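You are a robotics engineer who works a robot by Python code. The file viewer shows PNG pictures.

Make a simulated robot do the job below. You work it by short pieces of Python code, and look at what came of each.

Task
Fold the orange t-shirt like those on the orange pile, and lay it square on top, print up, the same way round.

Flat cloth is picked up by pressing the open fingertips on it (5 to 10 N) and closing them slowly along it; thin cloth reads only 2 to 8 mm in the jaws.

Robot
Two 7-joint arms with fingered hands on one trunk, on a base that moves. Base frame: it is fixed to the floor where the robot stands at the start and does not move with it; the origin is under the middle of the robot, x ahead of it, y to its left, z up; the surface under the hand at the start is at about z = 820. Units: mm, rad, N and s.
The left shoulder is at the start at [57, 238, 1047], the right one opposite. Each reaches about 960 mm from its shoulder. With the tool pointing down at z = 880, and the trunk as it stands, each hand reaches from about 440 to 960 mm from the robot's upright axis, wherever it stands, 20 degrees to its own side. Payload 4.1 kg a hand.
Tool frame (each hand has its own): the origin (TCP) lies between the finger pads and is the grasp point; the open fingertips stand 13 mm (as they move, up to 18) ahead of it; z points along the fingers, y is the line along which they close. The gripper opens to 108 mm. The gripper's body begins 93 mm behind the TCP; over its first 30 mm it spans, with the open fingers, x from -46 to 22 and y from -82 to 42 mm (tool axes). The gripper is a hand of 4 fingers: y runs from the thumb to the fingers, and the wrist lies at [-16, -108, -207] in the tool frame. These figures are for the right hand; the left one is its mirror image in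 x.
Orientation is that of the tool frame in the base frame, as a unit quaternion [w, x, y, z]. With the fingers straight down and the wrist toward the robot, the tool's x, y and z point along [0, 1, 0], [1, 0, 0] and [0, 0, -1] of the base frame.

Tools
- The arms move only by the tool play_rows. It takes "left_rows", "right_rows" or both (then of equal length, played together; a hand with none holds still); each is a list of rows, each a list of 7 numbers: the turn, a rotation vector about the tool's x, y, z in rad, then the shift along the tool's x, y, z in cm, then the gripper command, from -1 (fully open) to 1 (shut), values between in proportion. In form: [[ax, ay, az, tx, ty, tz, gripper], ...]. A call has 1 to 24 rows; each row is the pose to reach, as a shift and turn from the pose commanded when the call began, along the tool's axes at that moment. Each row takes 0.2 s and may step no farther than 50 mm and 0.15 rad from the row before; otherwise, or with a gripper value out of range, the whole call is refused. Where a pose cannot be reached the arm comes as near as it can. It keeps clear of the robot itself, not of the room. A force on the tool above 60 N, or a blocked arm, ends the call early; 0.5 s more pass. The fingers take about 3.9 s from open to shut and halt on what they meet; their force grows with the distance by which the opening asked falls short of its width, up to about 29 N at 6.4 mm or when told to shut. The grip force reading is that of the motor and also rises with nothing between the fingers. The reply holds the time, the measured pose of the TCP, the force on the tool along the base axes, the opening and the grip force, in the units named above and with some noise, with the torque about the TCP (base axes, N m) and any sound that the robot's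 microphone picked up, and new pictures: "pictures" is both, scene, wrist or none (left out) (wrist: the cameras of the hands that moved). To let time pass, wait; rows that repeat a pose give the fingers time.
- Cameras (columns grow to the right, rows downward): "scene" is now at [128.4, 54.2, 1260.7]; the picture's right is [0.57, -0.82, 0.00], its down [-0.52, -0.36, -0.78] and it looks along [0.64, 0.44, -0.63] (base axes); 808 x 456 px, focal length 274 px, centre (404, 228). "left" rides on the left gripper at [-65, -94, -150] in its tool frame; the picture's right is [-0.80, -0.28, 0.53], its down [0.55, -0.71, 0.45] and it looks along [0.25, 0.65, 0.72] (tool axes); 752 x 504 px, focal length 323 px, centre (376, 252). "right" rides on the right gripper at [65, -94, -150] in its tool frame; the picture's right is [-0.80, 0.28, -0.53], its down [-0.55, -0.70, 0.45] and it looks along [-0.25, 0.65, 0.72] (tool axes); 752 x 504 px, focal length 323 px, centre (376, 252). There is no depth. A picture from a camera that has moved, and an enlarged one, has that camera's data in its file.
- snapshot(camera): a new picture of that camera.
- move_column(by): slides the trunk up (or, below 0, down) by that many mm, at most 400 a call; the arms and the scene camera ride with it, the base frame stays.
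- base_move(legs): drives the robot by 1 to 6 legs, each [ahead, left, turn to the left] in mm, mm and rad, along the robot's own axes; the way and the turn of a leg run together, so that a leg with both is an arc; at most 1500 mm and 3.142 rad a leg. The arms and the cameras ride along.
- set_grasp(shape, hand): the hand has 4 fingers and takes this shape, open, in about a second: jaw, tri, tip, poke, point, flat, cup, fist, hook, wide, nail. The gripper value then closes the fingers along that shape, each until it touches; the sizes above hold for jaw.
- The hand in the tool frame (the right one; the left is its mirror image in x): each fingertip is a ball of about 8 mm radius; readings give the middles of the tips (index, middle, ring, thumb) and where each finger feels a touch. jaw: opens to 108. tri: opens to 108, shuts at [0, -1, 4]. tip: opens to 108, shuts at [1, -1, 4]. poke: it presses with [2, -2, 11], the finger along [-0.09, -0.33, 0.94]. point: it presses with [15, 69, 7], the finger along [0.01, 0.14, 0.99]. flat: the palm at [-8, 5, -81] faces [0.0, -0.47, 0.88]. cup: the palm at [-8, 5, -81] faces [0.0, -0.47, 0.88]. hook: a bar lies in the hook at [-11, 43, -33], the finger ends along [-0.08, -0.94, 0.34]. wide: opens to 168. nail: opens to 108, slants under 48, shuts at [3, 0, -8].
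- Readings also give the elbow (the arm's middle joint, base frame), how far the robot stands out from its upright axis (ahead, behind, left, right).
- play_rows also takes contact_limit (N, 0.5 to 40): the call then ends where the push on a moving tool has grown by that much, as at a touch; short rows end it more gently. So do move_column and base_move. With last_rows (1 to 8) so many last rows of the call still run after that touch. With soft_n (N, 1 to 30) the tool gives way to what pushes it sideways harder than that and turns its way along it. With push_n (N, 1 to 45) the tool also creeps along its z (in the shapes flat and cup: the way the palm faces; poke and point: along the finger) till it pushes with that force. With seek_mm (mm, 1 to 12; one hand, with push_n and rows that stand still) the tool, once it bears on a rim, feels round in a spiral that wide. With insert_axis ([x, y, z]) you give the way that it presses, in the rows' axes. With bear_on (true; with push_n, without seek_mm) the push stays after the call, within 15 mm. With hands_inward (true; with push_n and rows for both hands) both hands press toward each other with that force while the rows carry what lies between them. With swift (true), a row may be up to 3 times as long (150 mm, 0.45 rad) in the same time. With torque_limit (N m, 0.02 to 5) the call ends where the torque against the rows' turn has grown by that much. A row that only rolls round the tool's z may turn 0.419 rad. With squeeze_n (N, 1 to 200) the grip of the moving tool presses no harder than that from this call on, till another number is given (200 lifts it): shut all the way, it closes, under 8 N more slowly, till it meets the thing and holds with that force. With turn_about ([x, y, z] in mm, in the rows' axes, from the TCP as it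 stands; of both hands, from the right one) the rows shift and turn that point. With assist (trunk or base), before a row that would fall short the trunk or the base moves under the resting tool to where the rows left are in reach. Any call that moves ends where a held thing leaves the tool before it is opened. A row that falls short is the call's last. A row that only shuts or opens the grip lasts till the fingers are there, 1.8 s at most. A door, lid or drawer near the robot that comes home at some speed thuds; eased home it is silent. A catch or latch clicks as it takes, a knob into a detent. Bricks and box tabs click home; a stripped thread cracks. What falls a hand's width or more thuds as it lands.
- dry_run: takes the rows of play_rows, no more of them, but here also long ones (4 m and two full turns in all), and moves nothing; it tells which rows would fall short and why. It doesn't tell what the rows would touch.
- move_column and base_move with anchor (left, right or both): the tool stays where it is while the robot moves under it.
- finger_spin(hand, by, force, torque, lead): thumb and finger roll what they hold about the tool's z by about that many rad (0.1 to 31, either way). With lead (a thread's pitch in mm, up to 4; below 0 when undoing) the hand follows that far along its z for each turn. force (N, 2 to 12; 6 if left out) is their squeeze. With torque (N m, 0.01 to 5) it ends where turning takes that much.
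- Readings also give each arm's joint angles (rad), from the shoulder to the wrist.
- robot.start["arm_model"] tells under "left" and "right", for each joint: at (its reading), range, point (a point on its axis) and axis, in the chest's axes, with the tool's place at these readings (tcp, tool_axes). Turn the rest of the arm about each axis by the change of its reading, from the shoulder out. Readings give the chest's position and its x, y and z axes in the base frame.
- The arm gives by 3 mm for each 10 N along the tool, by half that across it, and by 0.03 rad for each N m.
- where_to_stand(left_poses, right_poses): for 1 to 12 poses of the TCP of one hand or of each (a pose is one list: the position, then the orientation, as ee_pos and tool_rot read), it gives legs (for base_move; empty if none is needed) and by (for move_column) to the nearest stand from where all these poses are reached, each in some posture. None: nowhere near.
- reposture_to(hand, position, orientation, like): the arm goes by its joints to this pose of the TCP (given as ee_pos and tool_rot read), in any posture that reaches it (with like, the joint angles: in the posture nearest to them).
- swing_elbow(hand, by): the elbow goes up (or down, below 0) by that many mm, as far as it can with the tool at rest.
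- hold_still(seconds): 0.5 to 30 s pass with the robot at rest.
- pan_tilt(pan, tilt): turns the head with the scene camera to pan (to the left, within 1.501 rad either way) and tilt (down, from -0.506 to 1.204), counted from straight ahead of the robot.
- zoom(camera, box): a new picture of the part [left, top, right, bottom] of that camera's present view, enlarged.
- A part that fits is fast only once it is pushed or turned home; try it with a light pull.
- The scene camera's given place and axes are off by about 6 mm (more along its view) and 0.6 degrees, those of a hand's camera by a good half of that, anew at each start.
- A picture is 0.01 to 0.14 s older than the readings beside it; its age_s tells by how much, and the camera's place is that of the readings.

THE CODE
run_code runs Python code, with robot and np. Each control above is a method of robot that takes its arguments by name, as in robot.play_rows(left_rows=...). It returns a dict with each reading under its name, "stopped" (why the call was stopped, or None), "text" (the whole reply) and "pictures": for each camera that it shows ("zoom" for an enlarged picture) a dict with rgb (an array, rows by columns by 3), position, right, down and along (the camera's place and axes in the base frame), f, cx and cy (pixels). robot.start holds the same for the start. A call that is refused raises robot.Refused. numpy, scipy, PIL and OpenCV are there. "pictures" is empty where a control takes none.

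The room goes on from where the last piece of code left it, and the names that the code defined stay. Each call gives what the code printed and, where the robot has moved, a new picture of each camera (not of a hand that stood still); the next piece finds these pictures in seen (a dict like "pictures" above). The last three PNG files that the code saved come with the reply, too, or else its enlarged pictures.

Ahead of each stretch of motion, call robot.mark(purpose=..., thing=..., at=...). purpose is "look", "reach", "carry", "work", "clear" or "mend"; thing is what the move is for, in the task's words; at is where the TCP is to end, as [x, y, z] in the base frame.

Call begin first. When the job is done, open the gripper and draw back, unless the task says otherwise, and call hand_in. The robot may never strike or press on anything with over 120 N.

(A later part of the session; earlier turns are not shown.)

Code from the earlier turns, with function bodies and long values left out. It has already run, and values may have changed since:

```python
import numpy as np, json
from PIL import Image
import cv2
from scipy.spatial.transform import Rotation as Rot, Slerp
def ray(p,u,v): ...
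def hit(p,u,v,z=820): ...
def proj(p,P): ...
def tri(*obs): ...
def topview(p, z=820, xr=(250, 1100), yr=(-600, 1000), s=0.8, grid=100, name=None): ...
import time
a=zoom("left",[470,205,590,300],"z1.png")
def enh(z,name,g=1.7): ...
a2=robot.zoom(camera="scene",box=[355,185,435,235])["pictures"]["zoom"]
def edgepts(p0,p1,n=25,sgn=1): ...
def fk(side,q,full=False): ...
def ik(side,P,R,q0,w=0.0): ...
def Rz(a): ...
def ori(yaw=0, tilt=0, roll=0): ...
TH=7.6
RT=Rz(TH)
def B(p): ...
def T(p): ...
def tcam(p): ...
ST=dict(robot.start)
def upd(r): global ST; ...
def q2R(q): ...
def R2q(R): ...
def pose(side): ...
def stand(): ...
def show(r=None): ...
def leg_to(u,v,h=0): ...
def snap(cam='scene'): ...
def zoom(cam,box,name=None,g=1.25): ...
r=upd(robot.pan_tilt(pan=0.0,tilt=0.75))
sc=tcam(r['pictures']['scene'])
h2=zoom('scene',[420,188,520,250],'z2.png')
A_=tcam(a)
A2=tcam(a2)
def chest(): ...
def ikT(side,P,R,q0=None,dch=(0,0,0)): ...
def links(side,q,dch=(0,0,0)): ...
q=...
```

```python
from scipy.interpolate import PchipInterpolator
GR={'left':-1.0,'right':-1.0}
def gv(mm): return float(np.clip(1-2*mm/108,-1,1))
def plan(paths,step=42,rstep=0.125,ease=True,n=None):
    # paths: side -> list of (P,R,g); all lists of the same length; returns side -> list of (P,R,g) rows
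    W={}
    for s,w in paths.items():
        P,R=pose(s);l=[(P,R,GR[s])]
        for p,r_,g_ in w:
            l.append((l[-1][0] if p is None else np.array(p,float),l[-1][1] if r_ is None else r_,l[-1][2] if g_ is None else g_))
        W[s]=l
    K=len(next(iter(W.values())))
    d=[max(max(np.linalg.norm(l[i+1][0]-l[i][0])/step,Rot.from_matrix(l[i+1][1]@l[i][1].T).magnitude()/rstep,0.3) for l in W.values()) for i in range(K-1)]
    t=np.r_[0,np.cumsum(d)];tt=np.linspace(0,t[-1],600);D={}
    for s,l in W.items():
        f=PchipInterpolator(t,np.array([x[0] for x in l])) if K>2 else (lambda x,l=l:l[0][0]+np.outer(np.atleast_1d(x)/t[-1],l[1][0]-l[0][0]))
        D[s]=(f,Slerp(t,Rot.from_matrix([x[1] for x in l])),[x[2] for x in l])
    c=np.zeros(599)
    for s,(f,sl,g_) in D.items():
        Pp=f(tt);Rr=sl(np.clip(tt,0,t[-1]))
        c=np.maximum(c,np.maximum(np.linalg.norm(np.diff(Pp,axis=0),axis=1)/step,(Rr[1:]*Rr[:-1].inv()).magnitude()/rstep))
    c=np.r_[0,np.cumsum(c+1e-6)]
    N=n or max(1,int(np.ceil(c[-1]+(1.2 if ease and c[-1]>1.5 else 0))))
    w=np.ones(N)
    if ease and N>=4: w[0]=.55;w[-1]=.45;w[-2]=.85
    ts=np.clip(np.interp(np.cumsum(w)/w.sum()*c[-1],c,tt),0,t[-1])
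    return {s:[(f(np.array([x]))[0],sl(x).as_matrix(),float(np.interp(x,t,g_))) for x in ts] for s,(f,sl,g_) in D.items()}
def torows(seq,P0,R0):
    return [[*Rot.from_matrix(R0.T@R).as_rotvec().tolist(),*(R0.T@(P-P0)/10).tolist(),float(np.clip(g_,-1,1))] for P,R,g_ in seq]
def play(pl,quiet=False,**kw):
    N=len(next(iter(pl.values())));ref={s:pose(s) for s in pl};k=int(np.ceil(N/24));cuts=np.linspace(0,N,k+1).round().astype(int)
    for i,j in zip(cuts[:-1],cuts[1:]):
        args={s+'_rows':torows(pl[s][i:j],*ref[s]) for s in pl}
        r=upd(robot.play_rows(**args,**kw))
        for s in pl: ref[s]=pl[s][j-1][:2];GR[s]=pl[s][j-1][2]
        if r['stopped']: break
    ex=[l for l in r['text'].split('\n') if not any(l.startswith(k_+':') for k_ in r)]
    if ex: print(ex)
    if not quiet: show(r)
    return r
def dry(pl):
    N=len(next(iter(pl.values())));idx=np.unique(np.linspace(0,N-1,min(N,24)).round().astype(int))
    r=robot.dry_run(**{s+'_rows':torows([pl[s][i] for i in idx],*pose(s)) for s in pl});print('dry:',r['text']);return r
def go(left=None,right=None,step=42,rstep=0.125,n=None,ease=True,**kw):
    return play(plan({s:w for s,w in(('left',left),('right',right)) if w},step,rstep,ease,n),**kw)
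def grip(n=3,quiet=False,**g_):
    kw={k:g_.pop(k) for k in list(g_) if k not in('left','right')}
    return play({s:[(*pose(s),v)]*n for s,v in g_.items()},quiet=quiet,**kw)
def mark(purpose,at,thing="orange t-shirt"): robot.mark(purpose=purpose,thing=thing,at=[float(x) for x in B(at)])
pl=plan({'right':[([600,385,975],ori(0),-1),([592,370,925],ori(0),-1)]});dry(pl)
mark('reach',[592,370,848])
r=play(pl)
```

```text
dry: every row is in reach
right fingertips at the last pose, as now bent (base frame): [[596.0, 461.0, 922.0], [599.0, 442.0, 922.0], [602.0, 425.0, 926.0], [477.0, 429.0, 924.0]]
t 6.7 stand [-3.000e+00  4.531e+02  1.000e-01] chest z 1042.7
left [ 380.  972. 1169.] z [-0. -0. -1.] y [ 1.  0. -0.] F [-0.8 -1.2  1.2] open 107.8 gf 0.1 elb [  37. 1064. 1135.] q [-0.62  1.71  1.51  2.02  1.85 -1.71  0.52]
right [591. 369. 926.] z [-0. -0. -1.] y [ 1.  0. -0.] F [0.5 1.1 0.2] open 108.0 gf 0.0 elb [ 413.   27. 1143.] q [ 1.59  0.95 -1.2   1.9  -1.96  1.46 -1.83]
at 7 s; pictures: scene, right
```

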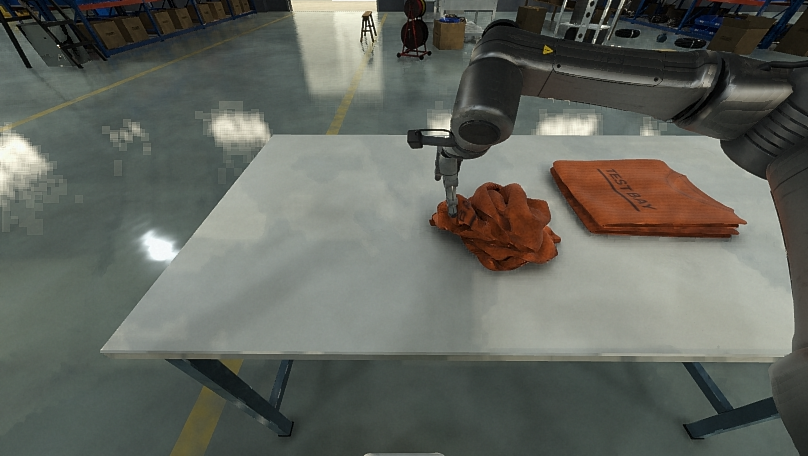

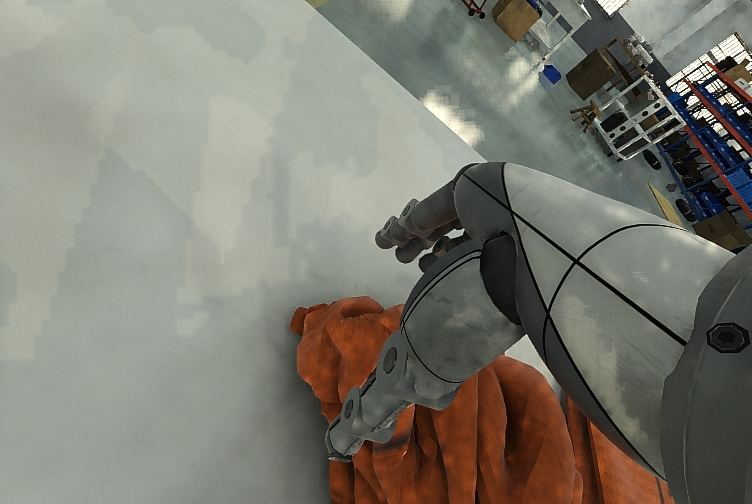

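```python
w1=zoom('right',[270,275,440,420],'z1.png')
pile0=zoom('scene',[540,140,760,260],'z2.png')
topview(pile0,z=859,xr=(500,930),yr=(-400,100),s=2,grid=50,name='t1.png')
```

```text
at 7 s; pictures: z1.png, z2.png, t1.png
```

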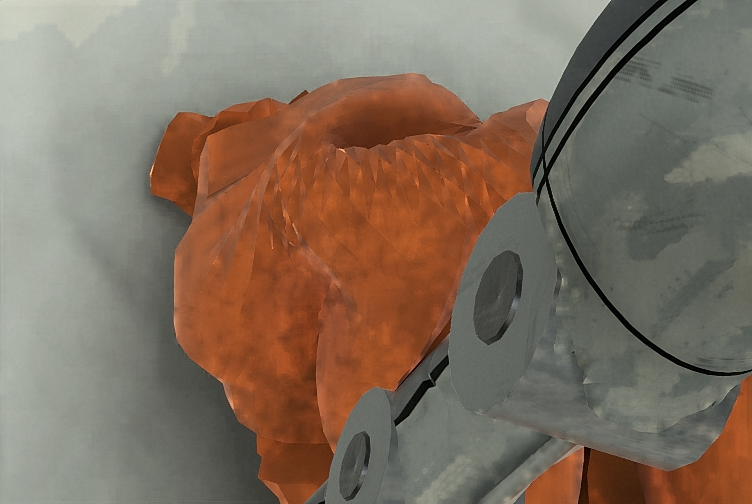

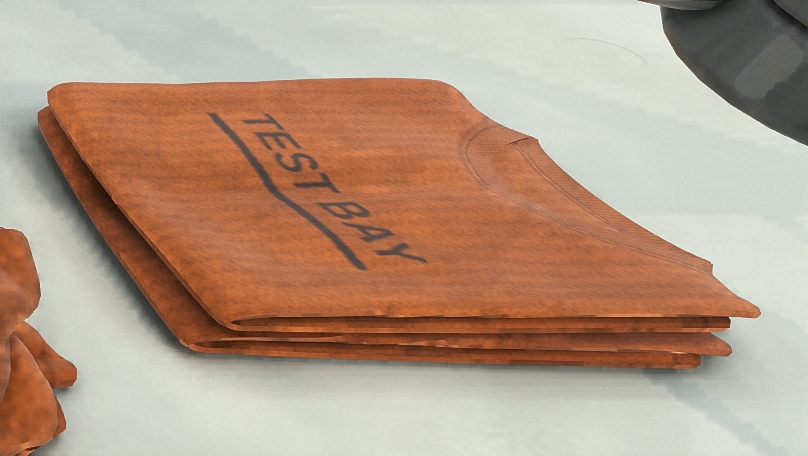

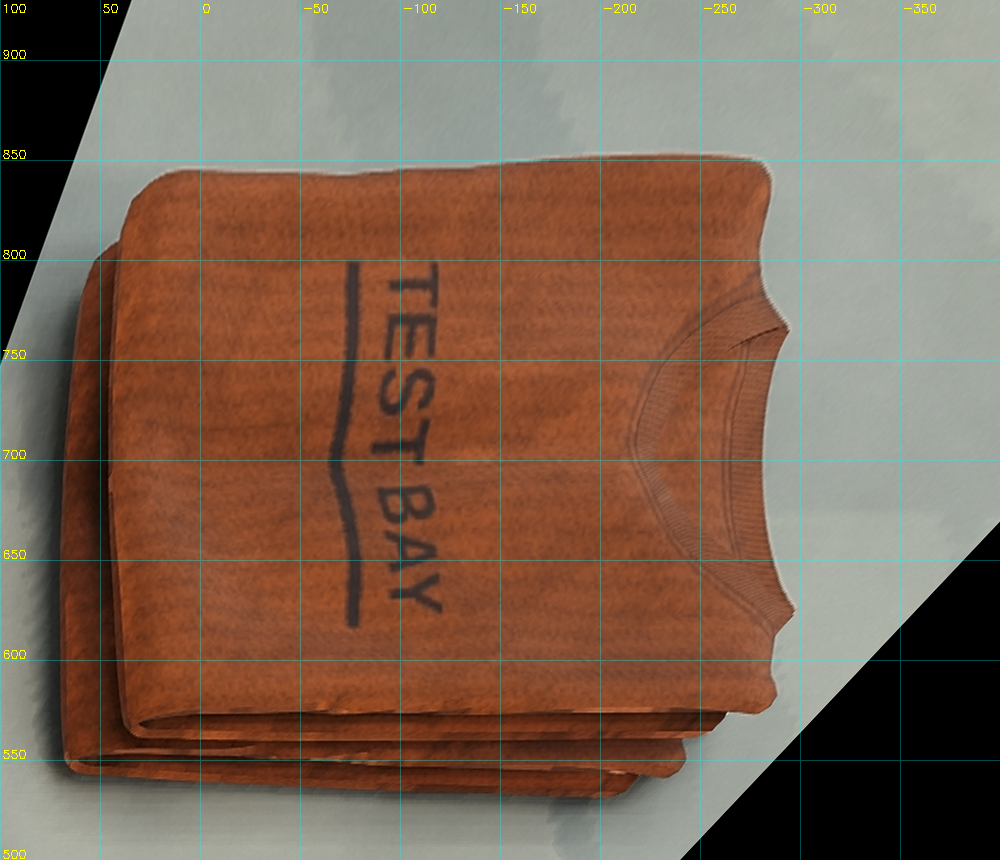

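```python
mark('reach',[594,370,846])
r=go(right=[([594,370,846],ori(0),-1)],step=25)
r=grip(right=1.0,n=3)
print(r['text'])
```

```text
t 8.1 stand [-3.000e+00  4.531e+02  1.000e-01] chest z 1042.8
left [ 380.  972. 1169.] z [-0. -0. -1.] y [ 1.  0. -0.] F [-0.7 -1.2  1.2] open 107.8 gf 0.1 elb [  37. 1064. 1135.] q [-0.62  1.71  1.51  2.02  1.85 -1.71  0.52]
right [594. 370. 846.] z [-0. -0. -1.] y [ 1.  0. -0.] F [-1.4  0.2  1. ] open 108.0 gf 0.2 elb [ 421.   29. 1100.] q [ 1.48  0.91 -1.27  1.93 -2.11  1.4  -1.76]
t 13.2 stand [-3.000e+00  4.531e+02  1.000e-01] chest z 1042.7
left [ 380.  972. 1169.] z [-0. -0. -1.] y [ 1.  0. -0.] F [-0.8 -1.1  1.2] open 107.8 gf 0.1 elb [  37. 1064. 1135.] q [-0.62  1.71  1.51  2.02  1.85 -1.71  0.52]
right [593. 370. 846.] z [-0. -0. -1.] y [ 1.  0. -0.] F [-1.1  0.   1.6] open 0.0 gf 29.2 elb [ 421.   29. 1100.] q [ 1.48  0.91 -1.27  1.93 -2.11  1.4  -1.76]
time: 13.2
left_ee_pos: [247.9, 1013.4, 1168.6]
left_tool_rot: [0.0, 0.657, 0.754, -0.001]
left_force: [-0.6, -1.2, 1.2]
left_mean force: [-0.58, -1.29, 1.21]
left_moment: [0.28, -0.11, -0.03]
left_opening: 107.8
left_gripper_force: 0.1
left_shape: jaw
left_fingertips: [[-8.5, 61.1, 4.7], [10.5, 61.9, 4.1], [28.0, 61.7, -0.3], [7.3, -61.4, 1.7]]
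left_joint angles: [-0.621, 1.707, 1.51, 2.021, 1.854, -1.71, 0.518]
left_elbow: [-104.0, 1060.0, 1135.0]
right_ee_pos: [539.4, 444.8, 846.5]
right_tool_rot: [0.0, 0.657, 0.754, -0.001]
right_force: [-1.1, -0.1, 1.6]
right_mean force: [-1.21, 0.04, 1.28]
right_moment: [0.06, -0.23, 0.08]
right_opening: 0.0
right_gripper_force: 29.2
right_shape: jaw
right_fingertips: [[9.9, 1.2, 3.9], [-14.6, 4.1, 4.2], [-28.1, 0.4, 0.0], [0.1, -12.8, 4.1]]
right_joint angles: [1.482, 0.909, -1.267, 1.927, -2.108, 1.396, -1.758]
right_elbow: [414.0, 84.0, 1100.0]
right joints allow a turn about the tool's z of: [5.236, -0.873]
trunk travel left (down, up): [-550.0, 390.0]
robot x, y, heading: [-62.9, 448.7, 0.134]
stands out: [640.0, 290.0, 690.0, 490.0]
chest position: [-58.8, 449.8, 1042.7]
chest axes: [[0.9908, 0.1351, -0.0029], [-0.1351, 0.9908, -0.0014], [0.0027, 0.0018, 1.0]]
head pan, tilt: [-0.002, 0.752]
at 13 s; pictures: scene, right
```

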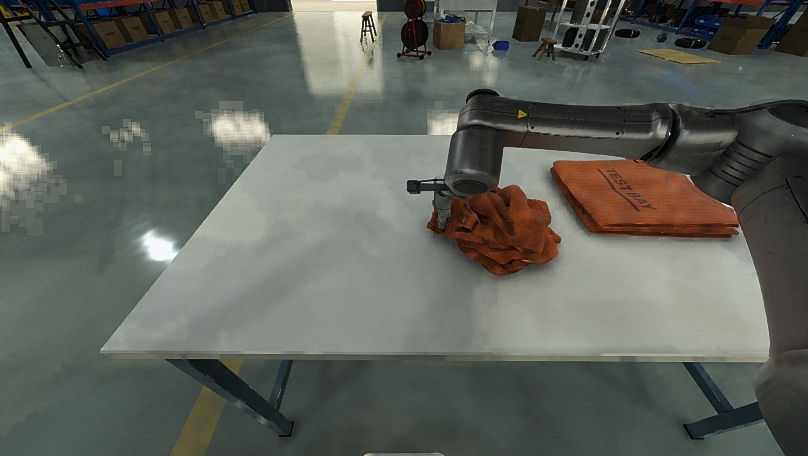

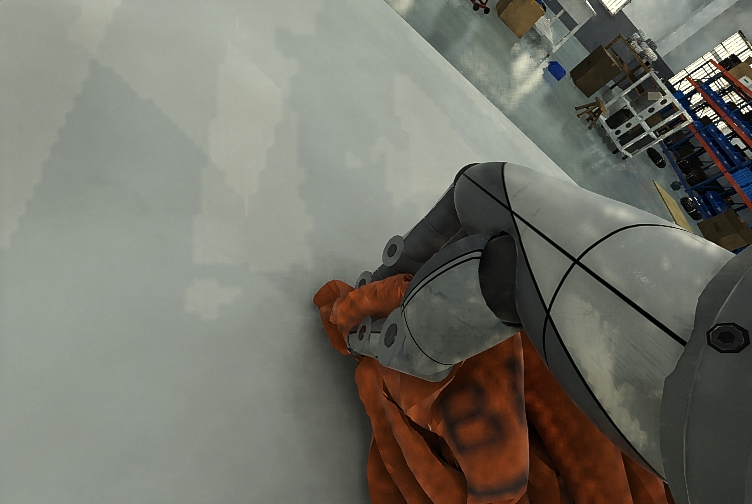

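```python
pl=plan({'right':[([594,400,950],ori(5,5),1),([600,470,1200],ori(35,40),1)]});dry(pl)
mark('work',[600,470,1590])
r=play(pl)
s1=snap();Image.fromarray(s1['rgb']).save('s1.png')
```

```text
dry: every row is in reach
right fingertips at the last pose, as now bent (base frame): [[528.0, 555.0, 1198.0], [546.0, 538.0, 1199.0], [552.0, 526.0, 1200.0], [526.0, 540.0, 1188.0]]
t 16.2 stand [-3.000e+00  4.531e+02  1.000e-01] chest z 1042.7
left [ 380.  972. 1169.] z [-0. -0. -1.] y [ 1.  0. -0.] F [-0.9 -0.9 -0.3] open 107.8 gf 0.1 elb [  37. 1064. 1135.] q [-0.62  1.71  1.51  2.02  1.85 -1.71  0.52]
right [ 600.  469. 1200.] z [ 0.53  0.37 -0.76] y [0.63 0.43 0.65] F [-0.2  1.3 -1.4] open 0.0 gf 29.4 elb [ 382.   13. 1207.] q [ 1.75  1.04 -0.91  1.9  -2.05  0.98 -2.21]
at 17 s; pictures: scene, right, s1.png
```

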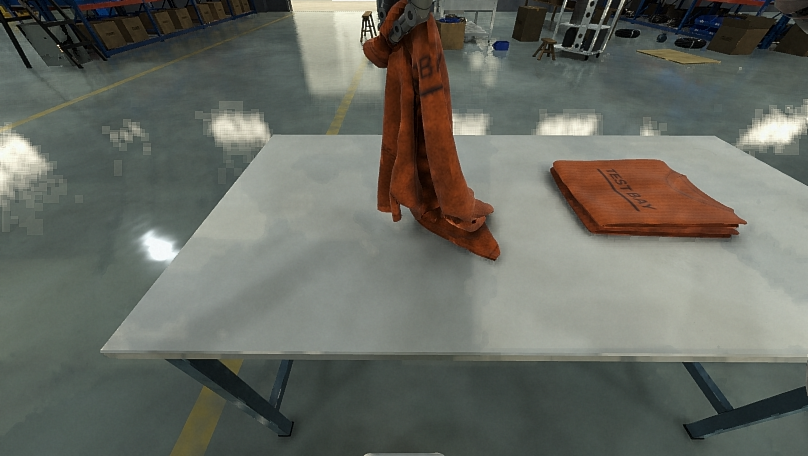

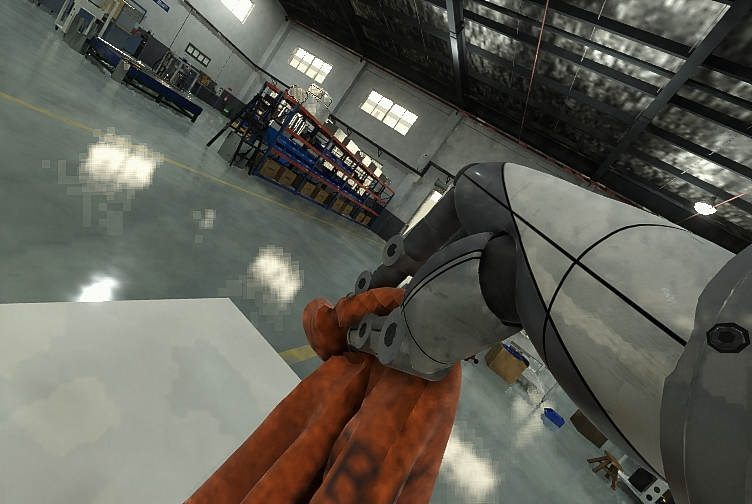

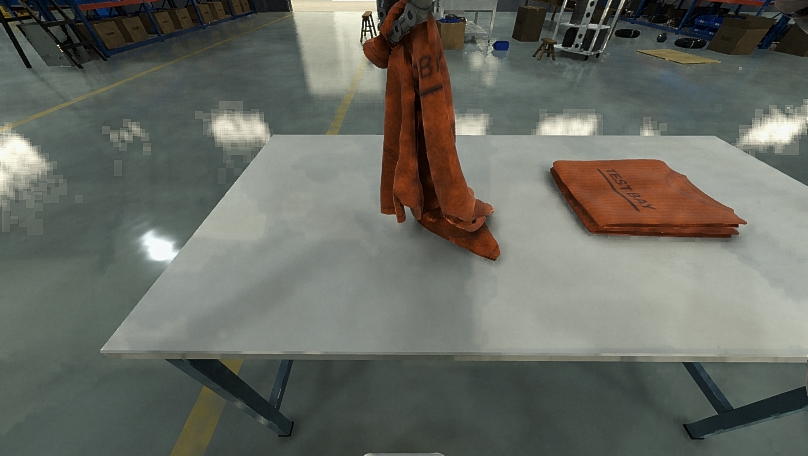

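```python
r=upd(robot.move_column(by=330));show(r)
time.sleep(2)
s1=snap();print(s1['position'])
zoom('scene',[280,10,540,200],'z1.png');zoom('scene',[280,170,540,360],'z2.png');
```

```text
t 22.9 stand [-3.000e+00  4.531e+02  1.000e-01] chest z 1371.8
left [ 381.  973. 1498.] z [-0. -0. -1.] y [ 1.  0. -0.] F [-0.2 -0.4 -0.8] open 107.8 gf 0.1 elb [  37. 1063. 1464.] q [-0.63  1.71  1.52  2.02  1.86 -1.71  0.52]
right [ 600.  471. 1529.] z [ 0.53  0.37 -0.76] y [0.63 0.43 0.65] F [-0.5  2.2 -2.2] open 0.0 gf 28.6 elb [ 382.   14. 1536.] q [ 1.75  1.04 -0.91  1.91 -2.05  0.98 -2.2 ]
[ 139.86511822  454.69620485 1583.6       ]
at 24 s; pictures: scene, right, left, z1.png, z2.png
```

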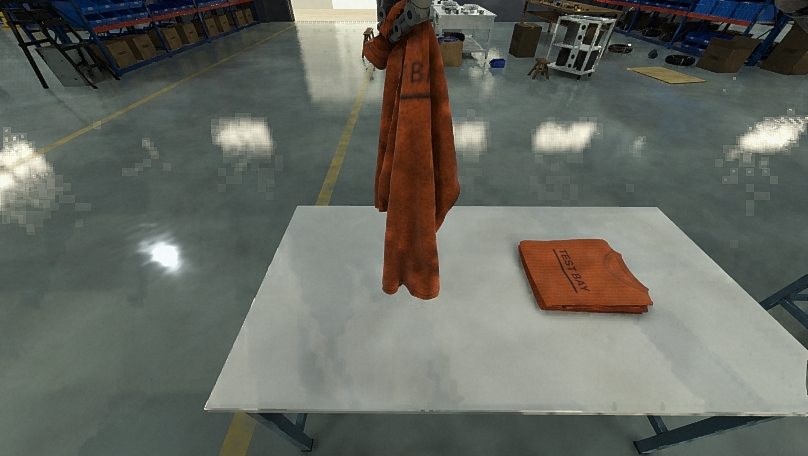

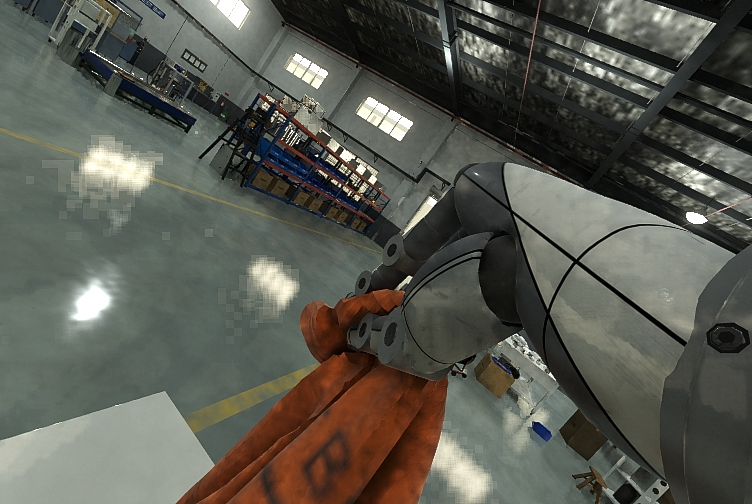

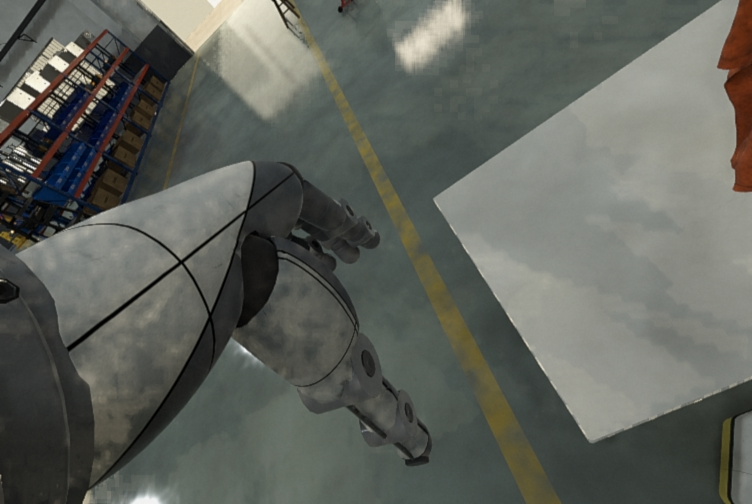

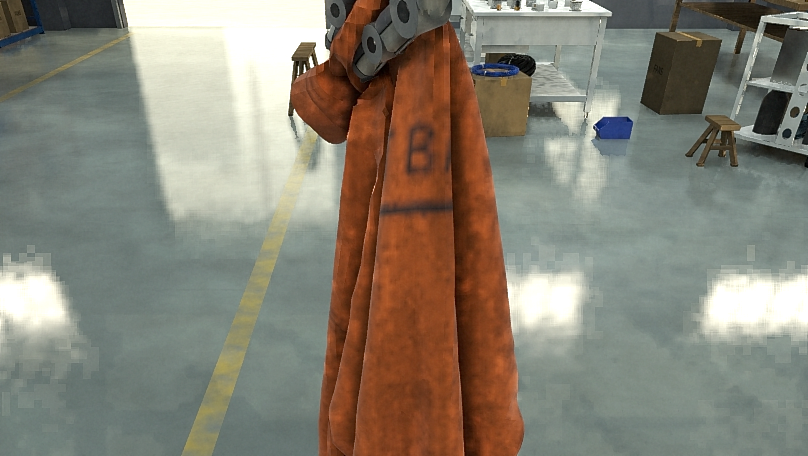

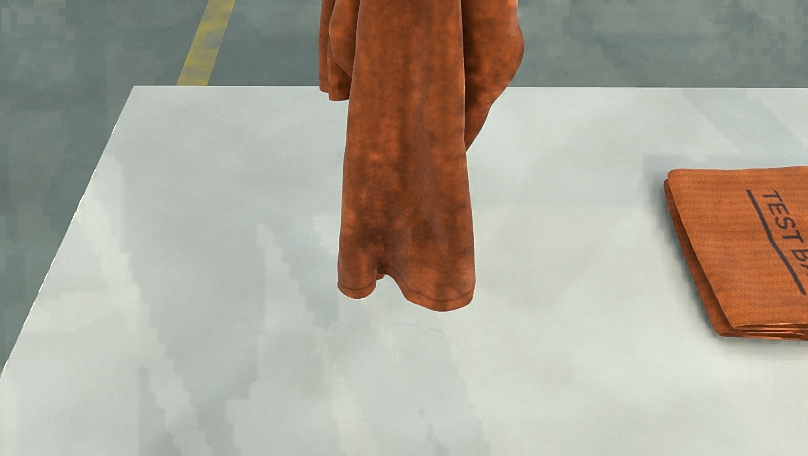

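```python
e1=zoom('scene',[355,235,475,305],'z1.png',1.5);e2=zoom('scene',[355,160,485,240],'z2.png',1.5);e3=zoom('left',[660,0,752,210],'z3.png',1.5)
```

```text
at 24 s; pictures: z1.png, z2.png, z3.png
```

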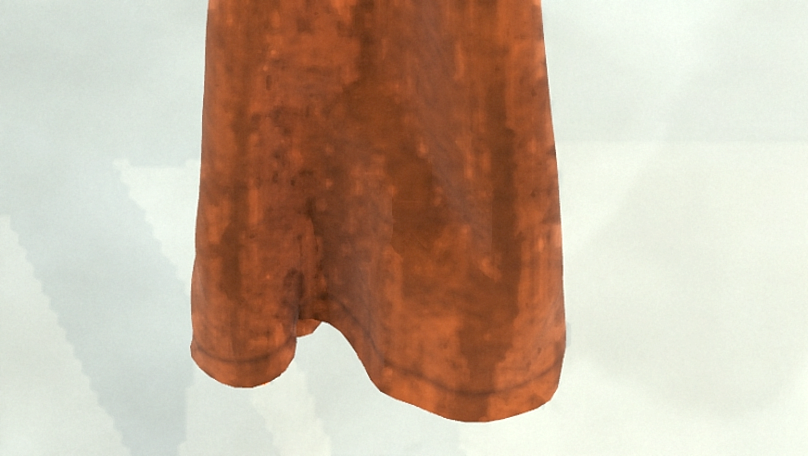

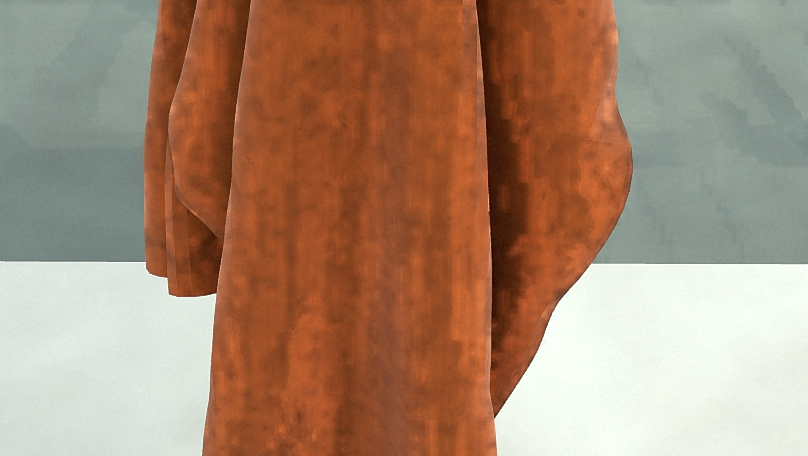

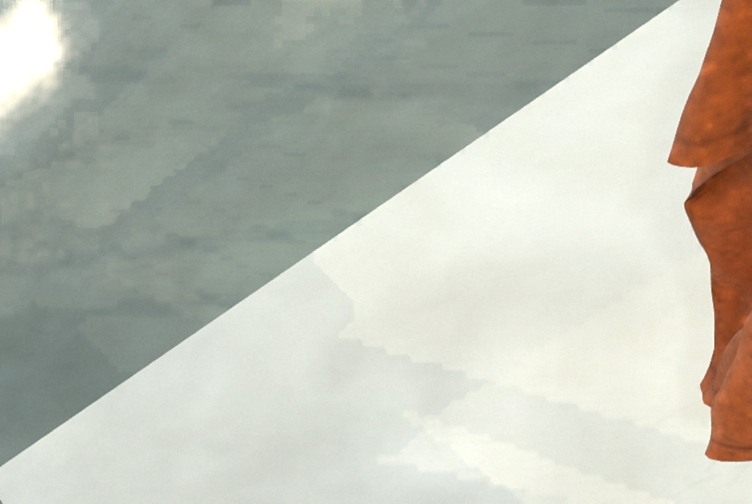

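```python
print(tri((e1,192,352),(e3,706,457)))
print(tri((e2,147,272),(e3,668,162)))
print(tri((e2,170,120),(e3,686,205)),tri((e2,169,293),(e3,686,205)),tri((e2,169,293),(e3,668,162)))
print(tri((e1,300,335),(e3,702,395)))
CAM={'left':(np.array([-65,-94,-150.]),np.array([-0.80,-0.28,0.53]),np.array([0.55,-0.71,0.45]),np.array([0.25,0.65,0.72])),
     'right':(np.array([65,-94,-150.]),np.array([-0.80,0.28,-0.53]),np.array([-0.55,-0.70,0.45]),np.array([-0.25,0.65,0.72]))}
def handcam(side,P,R):
    c=CAM[side];return dict(position=np.array(P)+R@c[0],right=R@c[1],down=R@c[2],along=R@c[3],f=323,cx=376,cy=252)
for P,o in [([560,760,1150],ori(-70,0)),([560,740,1100],ori(-60,20)),([520,720,1050],ori(-50,20)),([520,720,1050],ori(-50,40))]:
    hc=handcam('left',P,o);q,e,er=ikT('left',P,o)
    print(P,proj(hc,[[550,470,900],[650,500,1050],[600,470,1300],[600,470,1500]]).round(0).tolist(),q.round(2),round(e,1),hc['position'].round(0))
```

```text
(array([541.2, 509.7, 991.9]), array([0.7, 0.7]))
(array([ 609.7,  518. , 1206.6]), array([2.7, 2.7]))
(array([ 597.5,  523.3, 1240.5]), array([37.4, 37.4])) (array([ 601.4,  513.3, 1190.3]), array([7.6, 7.6])) (array([ 615.3,  509.9, 1194.7]), array([5.4, 5.4]))
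(array([581.5, 464.8, 965.4]), array([11.2, 11.2]))
[560, 760, 1150] [[467.0, 188.0], [362.0, 166.0], [234.0, -97.0], [-292.0, -860.0]] [ 0.51  0.94 -0.12  2.03  1.54 -1.58 -0.43] 0.0 [ 467.  826. 1300.]
[560, 740, 1100] [[536.0, 232.0], [410.0, 187.0], [311.0, -66.0], [85.0, -432.0]] [ 0.23  0.92 -0.06  2.08  1.53 -1.13 -0.49] 0.1 [ 434.  828. 1209.]
[520, 720, 1050] [[524.0, 214.0], [388.0, 156.0], [265.0, -140.0], [-30.0, -618.0]] [-1.1   2.52  0.4   2.25  1.96  0.49 -0.32] 36.6 [ 380.  785. 1159.]
[520, 720, 1050] [[571.0, 276.0], [427.0, 213.0], [345.0, 1.0], [229.0, -174.0]] [-0.11  0.71  0.04  2.17  1.54 -0.79 -0.72] 0.1 [ 362.  807. 1104.]
at 24 s; pictures: none, as the robot has not moved
```

```python
P=[570,760,1150];o=ori(-65,40)
hc=handcam('left',P,o);print(proj(hc,[[550,470,950],[650,500,1200],[600,470,1300],[600,470,1500]]).round(0).tolist())
pl=plan({'left':[(P,o,-1)]});dry(pl)
mark('reach',P)
r=play(pl)
l1=snap('left');s1=snap()
```

```text
[[578.0, 294.0], [403.0, 182.0], [395.0, 88.0], [297.0, -60.0]]
dry: every row is in reach
left fingertips at the last pose, as now bent (base frame): [[481.0, 780.0, 1188.0], [498.0, 790.0, 1189.0], [511.0, 802.0, 1192.0], [444.0, 869.0, 1112.0]]
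t 26.7 stand [-2.900e+00  4.531e+02  1.000e-01] chest z 1372.9
left [ 569.  758. 1151.] z [ 0.26 -0.58 -0.77] y [ 0.32 -0.7   0.64] F [-1.7  1.3  0.9] open 107.8 gf 0.1 elb [ 156. 1040. 1236.] q [ 0.22  1.18 -0.12  1.9   2.28 -0.84 -1.04]
right [ 600.  470. 1530.] z [ 0.53  0.37 -0.76] y [0.63 0.43 0.65] F [-1.3  3.1 -1.1] open 0.0 gf 29.2 elb [ 381.   13. 1538.] q [ 1.75  1.04 -0.91  1.91 -2.05  0.99 -2.2 ]
at 28 s; pictures: scene, left
```

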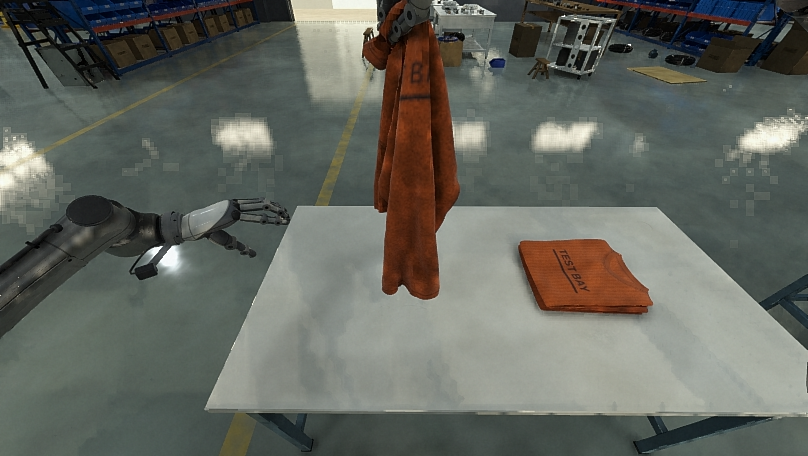

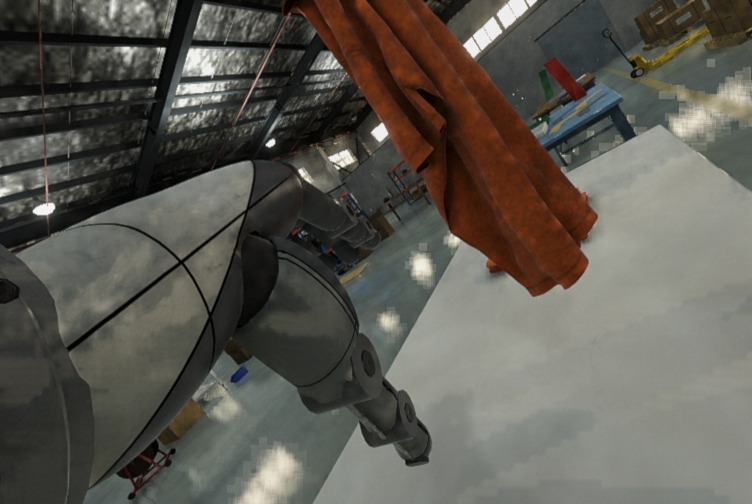

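```python
def upright(p,target,fov_mm,name=None,size=(800,800),g=1.4):
    al=np.array(target,float)-p['position'];d=np.linalg.norm(al);al/=d
    ri=np.cross(al,[0,0,1]);ri/=np.linalg.norm(ri);dn=np.cross(al,ri)
    W,H=size;f=H*d/fov_mm
    uu,vv=np.meshgrid(np.arange(W),np.arange(H))
    D=al+((uu-W/2)/f)[...,None]*ri+((vv-H/2)/f)[...,None]*dn
    uv=proj(p,p['position']+D*100).astype(np.float32)
    q=dict(position=p['position'],right=ri,down=dn,along=al,f=f,cx=W/2,cy=H/2,rgb=cv2.remap(p['rgb'],uv[...,0],uv[...,1],cv2.INTER_CUBIC))
    if name: enh(q,name,g)
    return q
def look(cam,target,fov_mm,name=None,size=(800,800),g=1.4):
    # mosaic of enlarged pictures, levelled
    p=snap(cam);q=upright(p,target,fov_mm,None,size)
    W,H=size;Hh,Ww=p['rgb'].shape[:2]
    uu,vv=np.meshgrid(np.arange(W),np.arange(H))
    Pw=q['position']+100*(q['along']+((uu-W/2)/q['f'])[...,None]*q['right']+((vv-H/2)/q['f'])[...,None]*q['down'])
    uv=proj(p,Pw);x0,y0=np.maximum(uv.reshape(-1,2).min(0),0);x1,y1=np.minimum(uv.reshape(-1,2).max(0),[Ww,Hh])
    k=min(6,max(1,q['f']/p['f']));nx=int(min(2,np.ceil((x1-x0)*k/Ww/1.3)));ny=int(min(3,np.ceil((y1-y0)*k/Hh/1.3)))
    for i in range(nx):
        for j in range(ny):
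            bx=[max(0,x0+(x1-x0)*i/nx-2),max(0,y0+(y1-y0)*j/ny-2),min(Ww,x0+(x1-x0)*(i+1)/nx+3),min(Hh,y0+(y1-y0)*(j+1)/ny+3)]
            z=zoom(cam,bx);w=proj(z,Pw).astype(np.float32);h_,w_=z['rgb'].shape[:2]
            m=(w[...,0]>1)&(w[...,0]<w_-2)&(w[...,1]>1)&(w[...,1]<h_-2)
            q['rgb'][m]=cv2.remap(z['rgb'],w[...,0],w[...,1],cv2.INTER_CUBIC)[m]
    if name: enh(q,name,g)
    return q
L1=look('left',[580,480,1170],560,'z1.png',size=(600,1000),g=1.7)
L2=look('left',[560,480,1010],220,'z2.png',g=1.7)
```

```text
at 28 s; pictures: z1.png, z2.png
```

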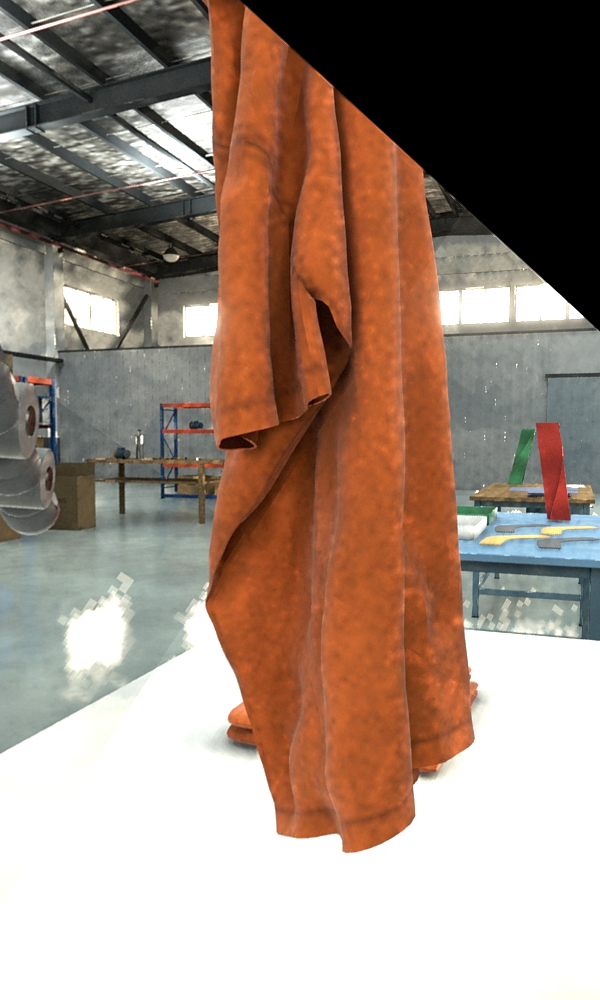

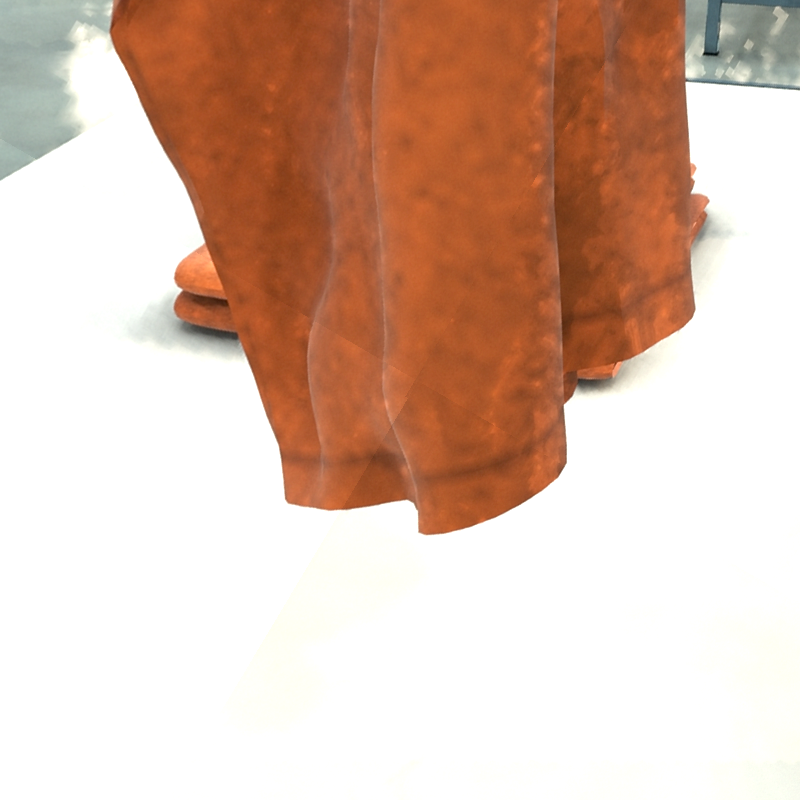

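```python
e1b=zoom('scene',[370,255,450,305],'z1.png',1.6)
e3b=e3
print('corner',tri((L2,287,500),(e3,704,400)),tri((L2,287,500),(e3,706,457)))
print('hem2',tri((L2,420,533),(e3,706,457)),tri((L2,420,533),(e1,192,352)),tri((L2,420,533),(e3,706,457),(e1,192,352)))
print('knee',tri((L1,207,603),(e3,686,205)))
print('sleeve',tri((L1,217,447),(e3,668,162)))
print('front right',tri((L2,693,315),(e1,480,421)),tri((L2,693,315),(e1,550,402)))
print('bit',tri((L2,570,400),(e1,300,335)),tri((L2,287,500),(e1,300,335)))
def epi(pa,u,v,pb,ts):
    return [(np.round(pa['position']+t*ray(pa,u,v)).tolist(),proj(pb,pa['position']+t*ray(pa,u,v)).round().tolist()) for t in ts]
for x in epi(L2,287,500,e1b,range(380,520,20)):print(x)
for x in epi(L2,287,500,e3,range(380,520,20)):print(x)
```

```text
corner (array([597.8, 455.8, 958.6]), array([5.6, 5.6])) (array([561.8, 510.7, 989.5]), array([19.7, 19.7]))
hem2 (array([545.5, 504.7, 983.2]), array([1.5, 1.5])) (array([545.5, 510. , 986.7]), array([0., 0.])) (array([544.2, 509.1, 987.3]), array([1.7, 2.5, 1.1]))
knee (array([ 655.9,  442.6, 1097.9]), array([1., 1.]))
sleeve (array([ 617.2,  509.5, 1200. ]), array([0.4, 0.4]))
front right (array([ 493.4,  401.3, 1014.7]), array([3.2, 3.2])) (array([ 500.3,  375.1, 1007.3]), array([8.2, 8.2]))
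bit (array([ 522.2,  467.7, 1016.2]), array([9.1, 9.1])) (array([588.3, 468.1, 959.3]), array([12.8, 12.8]))
([559.0, 572.0, 1026.0], [-76.0, 190.0])
([565.0, 555.0, 1017.0], [-11.0, 192.0])
([572.0, 539.0, 1007.0], [53.0, 194.0])
([578.0, 522.0, 998.0], [114.0, 196.0])
([584.0, 506.0, 988.0], [174.0, 199.0])
([591.0, 489.0, 979.0], [232.0, 201.0])
([597.0, 473.0, 969.0], [288.0, 202.0])
([559.0, 572.0, 1026.0], [598.0, 465.0])
([565.0, 555.0, 1017.0], [612.0, 454.0])
([572.0, 539.0, 1007.0], [626.0, 443.0])
([578.0, 522.0, 998.0], [639.0, 432.0])
([584.0, 506.0, 988.0], [652.0, 422.0])
([591.0, 489.0, 979.0], [664.0, 411.0])
([597.0, 473.0, 969.0], [676.0, 401.0])
at 28 s; pictures: z1.png
```

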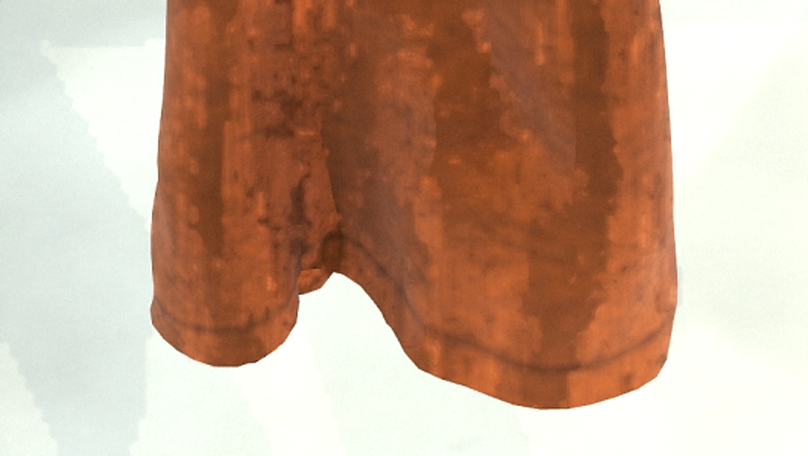

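```python
def chk(pl,dch=(0,0,0),every=3):
    for s,seq in pl.items():
        q=None;worst=0
        for i,(P,R,g_) in enumerate(seq):
            q,e,er=ikT(s,P,R,q,dch);worst=max(worst,e,er*200)
            if i%every==0 or i==len(seq)-1: print(s,i,P.round(0),q.round(2),round(e,1),round(er,2),'elb',links(s,q,dch)[3].round(0))
pl=plan({'right':[([560,440,1530],ori(110,40),1)],'left':[([600,740,1180],ori(-15,0,-70),gv(70))]})
chk(pl);dry(pl)
hc=handcam('left',[600,740,1180],ori(-15,0,-70));print(proj(hc,[[560,450,950],[560,480,1200],[560,470,1360],[560,440,1530]]).round(0).tolist())
```

```text
right 0 [ 598.  469. 1530.] [ 1.72  1.05 -0.91  1.88 -1.99  0.91 -2.29] 0.0 0.0 elb [ 383.    6. 1529.]
right 3 [ 587.  460. 1530.] [ 1.43  0.96 -0.63  1.75 -1.57  0.83 -2.95] 4.1 0.02 elb [4.060e+02 1.000e+00 1.438e+03]
right 6 [ 576.  452. 1530.] [ 1.31  0.81 -0.39  1.81 -1.57  1.01 -2.95] 51.6 0.26 elb [ 429.   33. 1384.]
right 9 [ 565.  444. 1530.] [ 1.27  0.35  0.11  1.76 -1.57  1.6  -2.95] 108.2 0.44 elb [ 466.  170. 1313.]
right 11 [ 560.  440. 1530.] [ 1.33  0.09  0.41  1.67 -1.54  1.96 -2.95] 136.1 0.44 elb [ 465.  264. 1311.]
left 0 [ 571.  757. 1152.] [ 0.24  1.18 -0.14  1.87  2.29 -0.85 -0.98] 0.0 0.0 elb [ 164. 1038. 1238.]
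left 3 [ 579.  752. 1160.] [ 0.34  1.22 -0.25  1.81  2.35 -0.83 -0.66] 0.0 0.0 elb [ 184. 1040. 1258.]
left 6 [ 588.  747. 1168.] [ 0.42  1.24 -0.36  1.75  2.41 -0.82 -0.34] 0.0 0.0 elb [ 201. 1040. 1273.]
left 9 [ 596.  742. 1176.] [ 0.5   1.26 -0.47  1.7   2.47 -0.81 -0.03] 0.0 0.0 elb [ 214. 1038. 1287.]
left 11 [ 600.  740. 1180.] [ 0.53  1.27 -0.51  1.68  2.5  -0.81  0.11] 0.0 0.0 elb [ 219. 1038. 1292.]
dry: right hand would fall short: row 5, 6, 7, 8, 9, 10, 11, 12 (row 5: joint 7 at its end (1 is at the shoulder); short by 5.0 mm and 0.122 rad; another posture of the arm reaches the last pose; with assist the robot looks for a place from which the rows are in reach)
left fingertips at the last pose, as now bent (base frame): [[555.0, 798.0, 1189.0], [557.0, 805.0, 1171.0], [558.0, 814.0, 1156.0], [435.0, 821.0, 1174.0]]
right fingertips at the last pose, as now bent (base frame): [[485.0, 510.0, 1528.0], [506.0, 521.0, 1529.0], [521.0, 523.0, 1530.0], [500.0, 503.0, 1520.0]]
[[431.0, 405.0], [567.0, 311.0], [728.0, 203.0], [996.0, 23.0]]
at 28 s; pictures: scene
```

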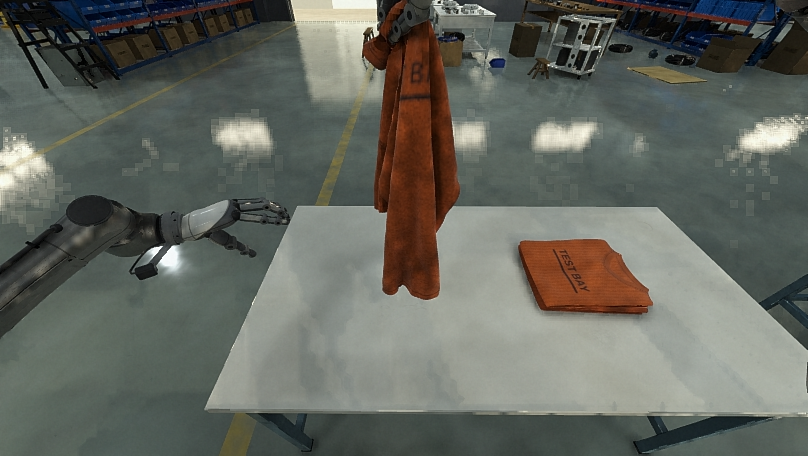

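```python
def dryok(pl):
    N=len(next(iter(pl.values())));idx=np.unique(np.linspace(0,N-1,min(N,24)).round().astype(int))
    t=robot.dry_run(**{s+'_rows':torows([pl[s][i] for i in idx],*pose(s)) for s in pl})['text'].split('\n')[0]
    return ('OK' if t.startswith('every row') else t[:150]),N
for P in([560,440,1530],[600,520,1560]):
  for yaw in (70,90,110):
    for tl,ro in((40,0),(70,0),(40,-35),(40,35),(10,0),(0,60)):
        print(P,yaw,tl,ro,dryok(plan({'right':[(P,ori(yaw,tl,ro),1)]})))
```

```text
[560, 440, 1530] 70 40 0 ('OK', 7)
[560, 440, 1530] 70 70 0 ('OK', 8)
[560, 440, 1530] 70 40 -35 ('OK', 6)
[560, 440, 1530] 70 40 35 ('OK', 11)
[560, 440, 1530] 70 10 0 ('OK', 8)
[560, 440, 1530] 70 0 60 ('OK', 14)
[560, 440, 1530] 90 40 0 ('OK', 9)
[560, 440, 1530] 90 70 0 ('OK', 10)
[560, 440, 1530] 90 40 -35 ('OK', 8)
[560, 440, 1530] 90 40 35 ('OK', 13)
[560, 440, 1530] 90 10 0 ('OK', 10)
[560, 440, 1530] 90 0 60 ('OK', 16)
[560, 440, 1530] 110 40 0 ('OK', 12)
[560, 440, 1530] 110 70 0 ('OK', 13)
[560, 440, 1530] 110 40 -35 ('OK', 10)
[560, 440, 1530] 110 40 35 ('OK', 16)
[560, 440, 1530] 110 10 0 ('OK', 13)
[560, 440, 1530] 110 0 60 ('right hand would fall short: row 15, 16, 17, 18 (row 15: joint 5, 6 at its end (1 is at the shoulder); short by 3.0 mm and 0.122 rad; no clear posture', 18)
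[600, 520, 1560] 70 40 0 ('OK', 7)
[600, 520, 1560] 70 70 0 ('OK', 8)
[600, 520, 1560] 70 40 -35 ('OK', 6)
[600, 520, 1560] 70 40 35 ('OK', 11)
[600, 520, 1560] 70 10 0 ('OK', 8)
[600, 520, 1560] 70 0 60 ('OK', 14)
[600, 520, 1560] 90 40 0 ('OK', 9)
[600, 520, 1560] 90 70 0 ('OK', 10)
[600, 520, 1560] 90 40 -35 ('OK', 8)
[600, 520, 1560] 90 40 35 ('OK', 13)
[600, 520, 1560] 90 10 0 ('OK', 10)
[600, 520, 1560] 90 0 60 ('right hand would fall short: row 14, 15, 16 (row 14: joint 5 at its end (1 is at the shoulder); short by 6.0 mm and 0.157 rad; no clear posture reache', 16)
[600, 520, 1560] 110 40 0 ('OK', 12)
[600, 520, 1560] 110 70 0 ('OK', 13)
[600, 520, 1560] 110 40 -35 ('OK', 10)
[600, 520, 1560] 110 40 35 ('right hand would fall short: row 15, 16 (row 15: joint 6 at its end (1 is at the shoulder); short by 5.0 mm and 0.14 rad; no clear posture reaches the', 16)
[600, 520, 1560] 110 10 0 ('OK', 13)
[600, 520, 1560] 110 0 60 ('right hand would fall short: row 13, 14, 15, 16, 17, 18 (row 13: joint 5, 6 at its end (1 is at the shoulder); short by 3.0 mm and 0.105 rad; no clear', 18)
at 28 s; pictures: scene
```

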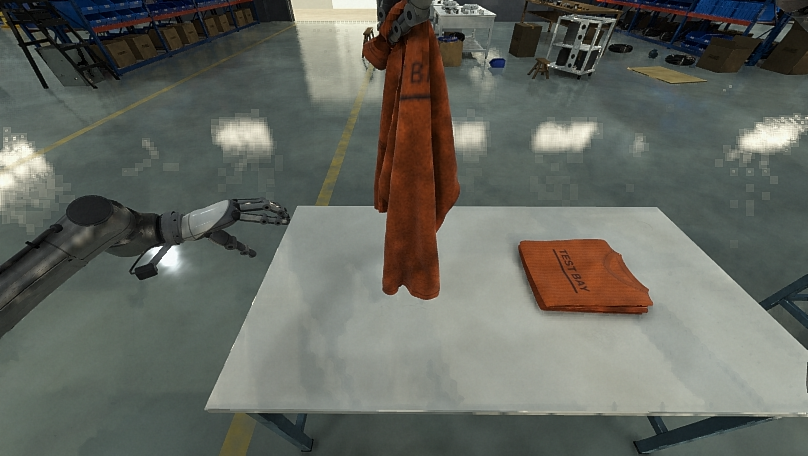

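```python
mark('work',[560,440,1530])
r=go(right=[([560,440,1530],ori(110,40),1)],rstep=0.11)
time.sleep(3)
L1=look('left',[560,440,1170],600,'z1.png',size=(600,1000),g=1.6)
S1=look('scene',[560,440,1230],660,'z2.png',size=(600,1000),g=1.5)
```

```text
t 33.8 stand [-3.000e+00  4.531e+02  1.000e-01] chest z 1372.5
left [ 569.  758. 1151.] z [ 0.27 -0.58 -0.77] y [ 0.32 -0.7   0.64] F [ 1.3 -0.2 -0.4] open 107.8 gf 0.1 elb [ 155. 1040. 1235.] q [ 0.22  1.18 -0.11  1.91  2.27 -0.84 -1.04]
right [ 559.  439. 1530.] z [-0.22  0.6  -0.77] y [-0.26  0.72  0.64] F [-0.8  3.7 -1.6] open 0.0 gf 29.1 elb [ 341.  106. 1668.] q [ 2.32  0.89 -2.12  1.23 -2.52 -1.4  -1.55]
at 35 s; pictures: scene, right, z1.png, z2.png
```

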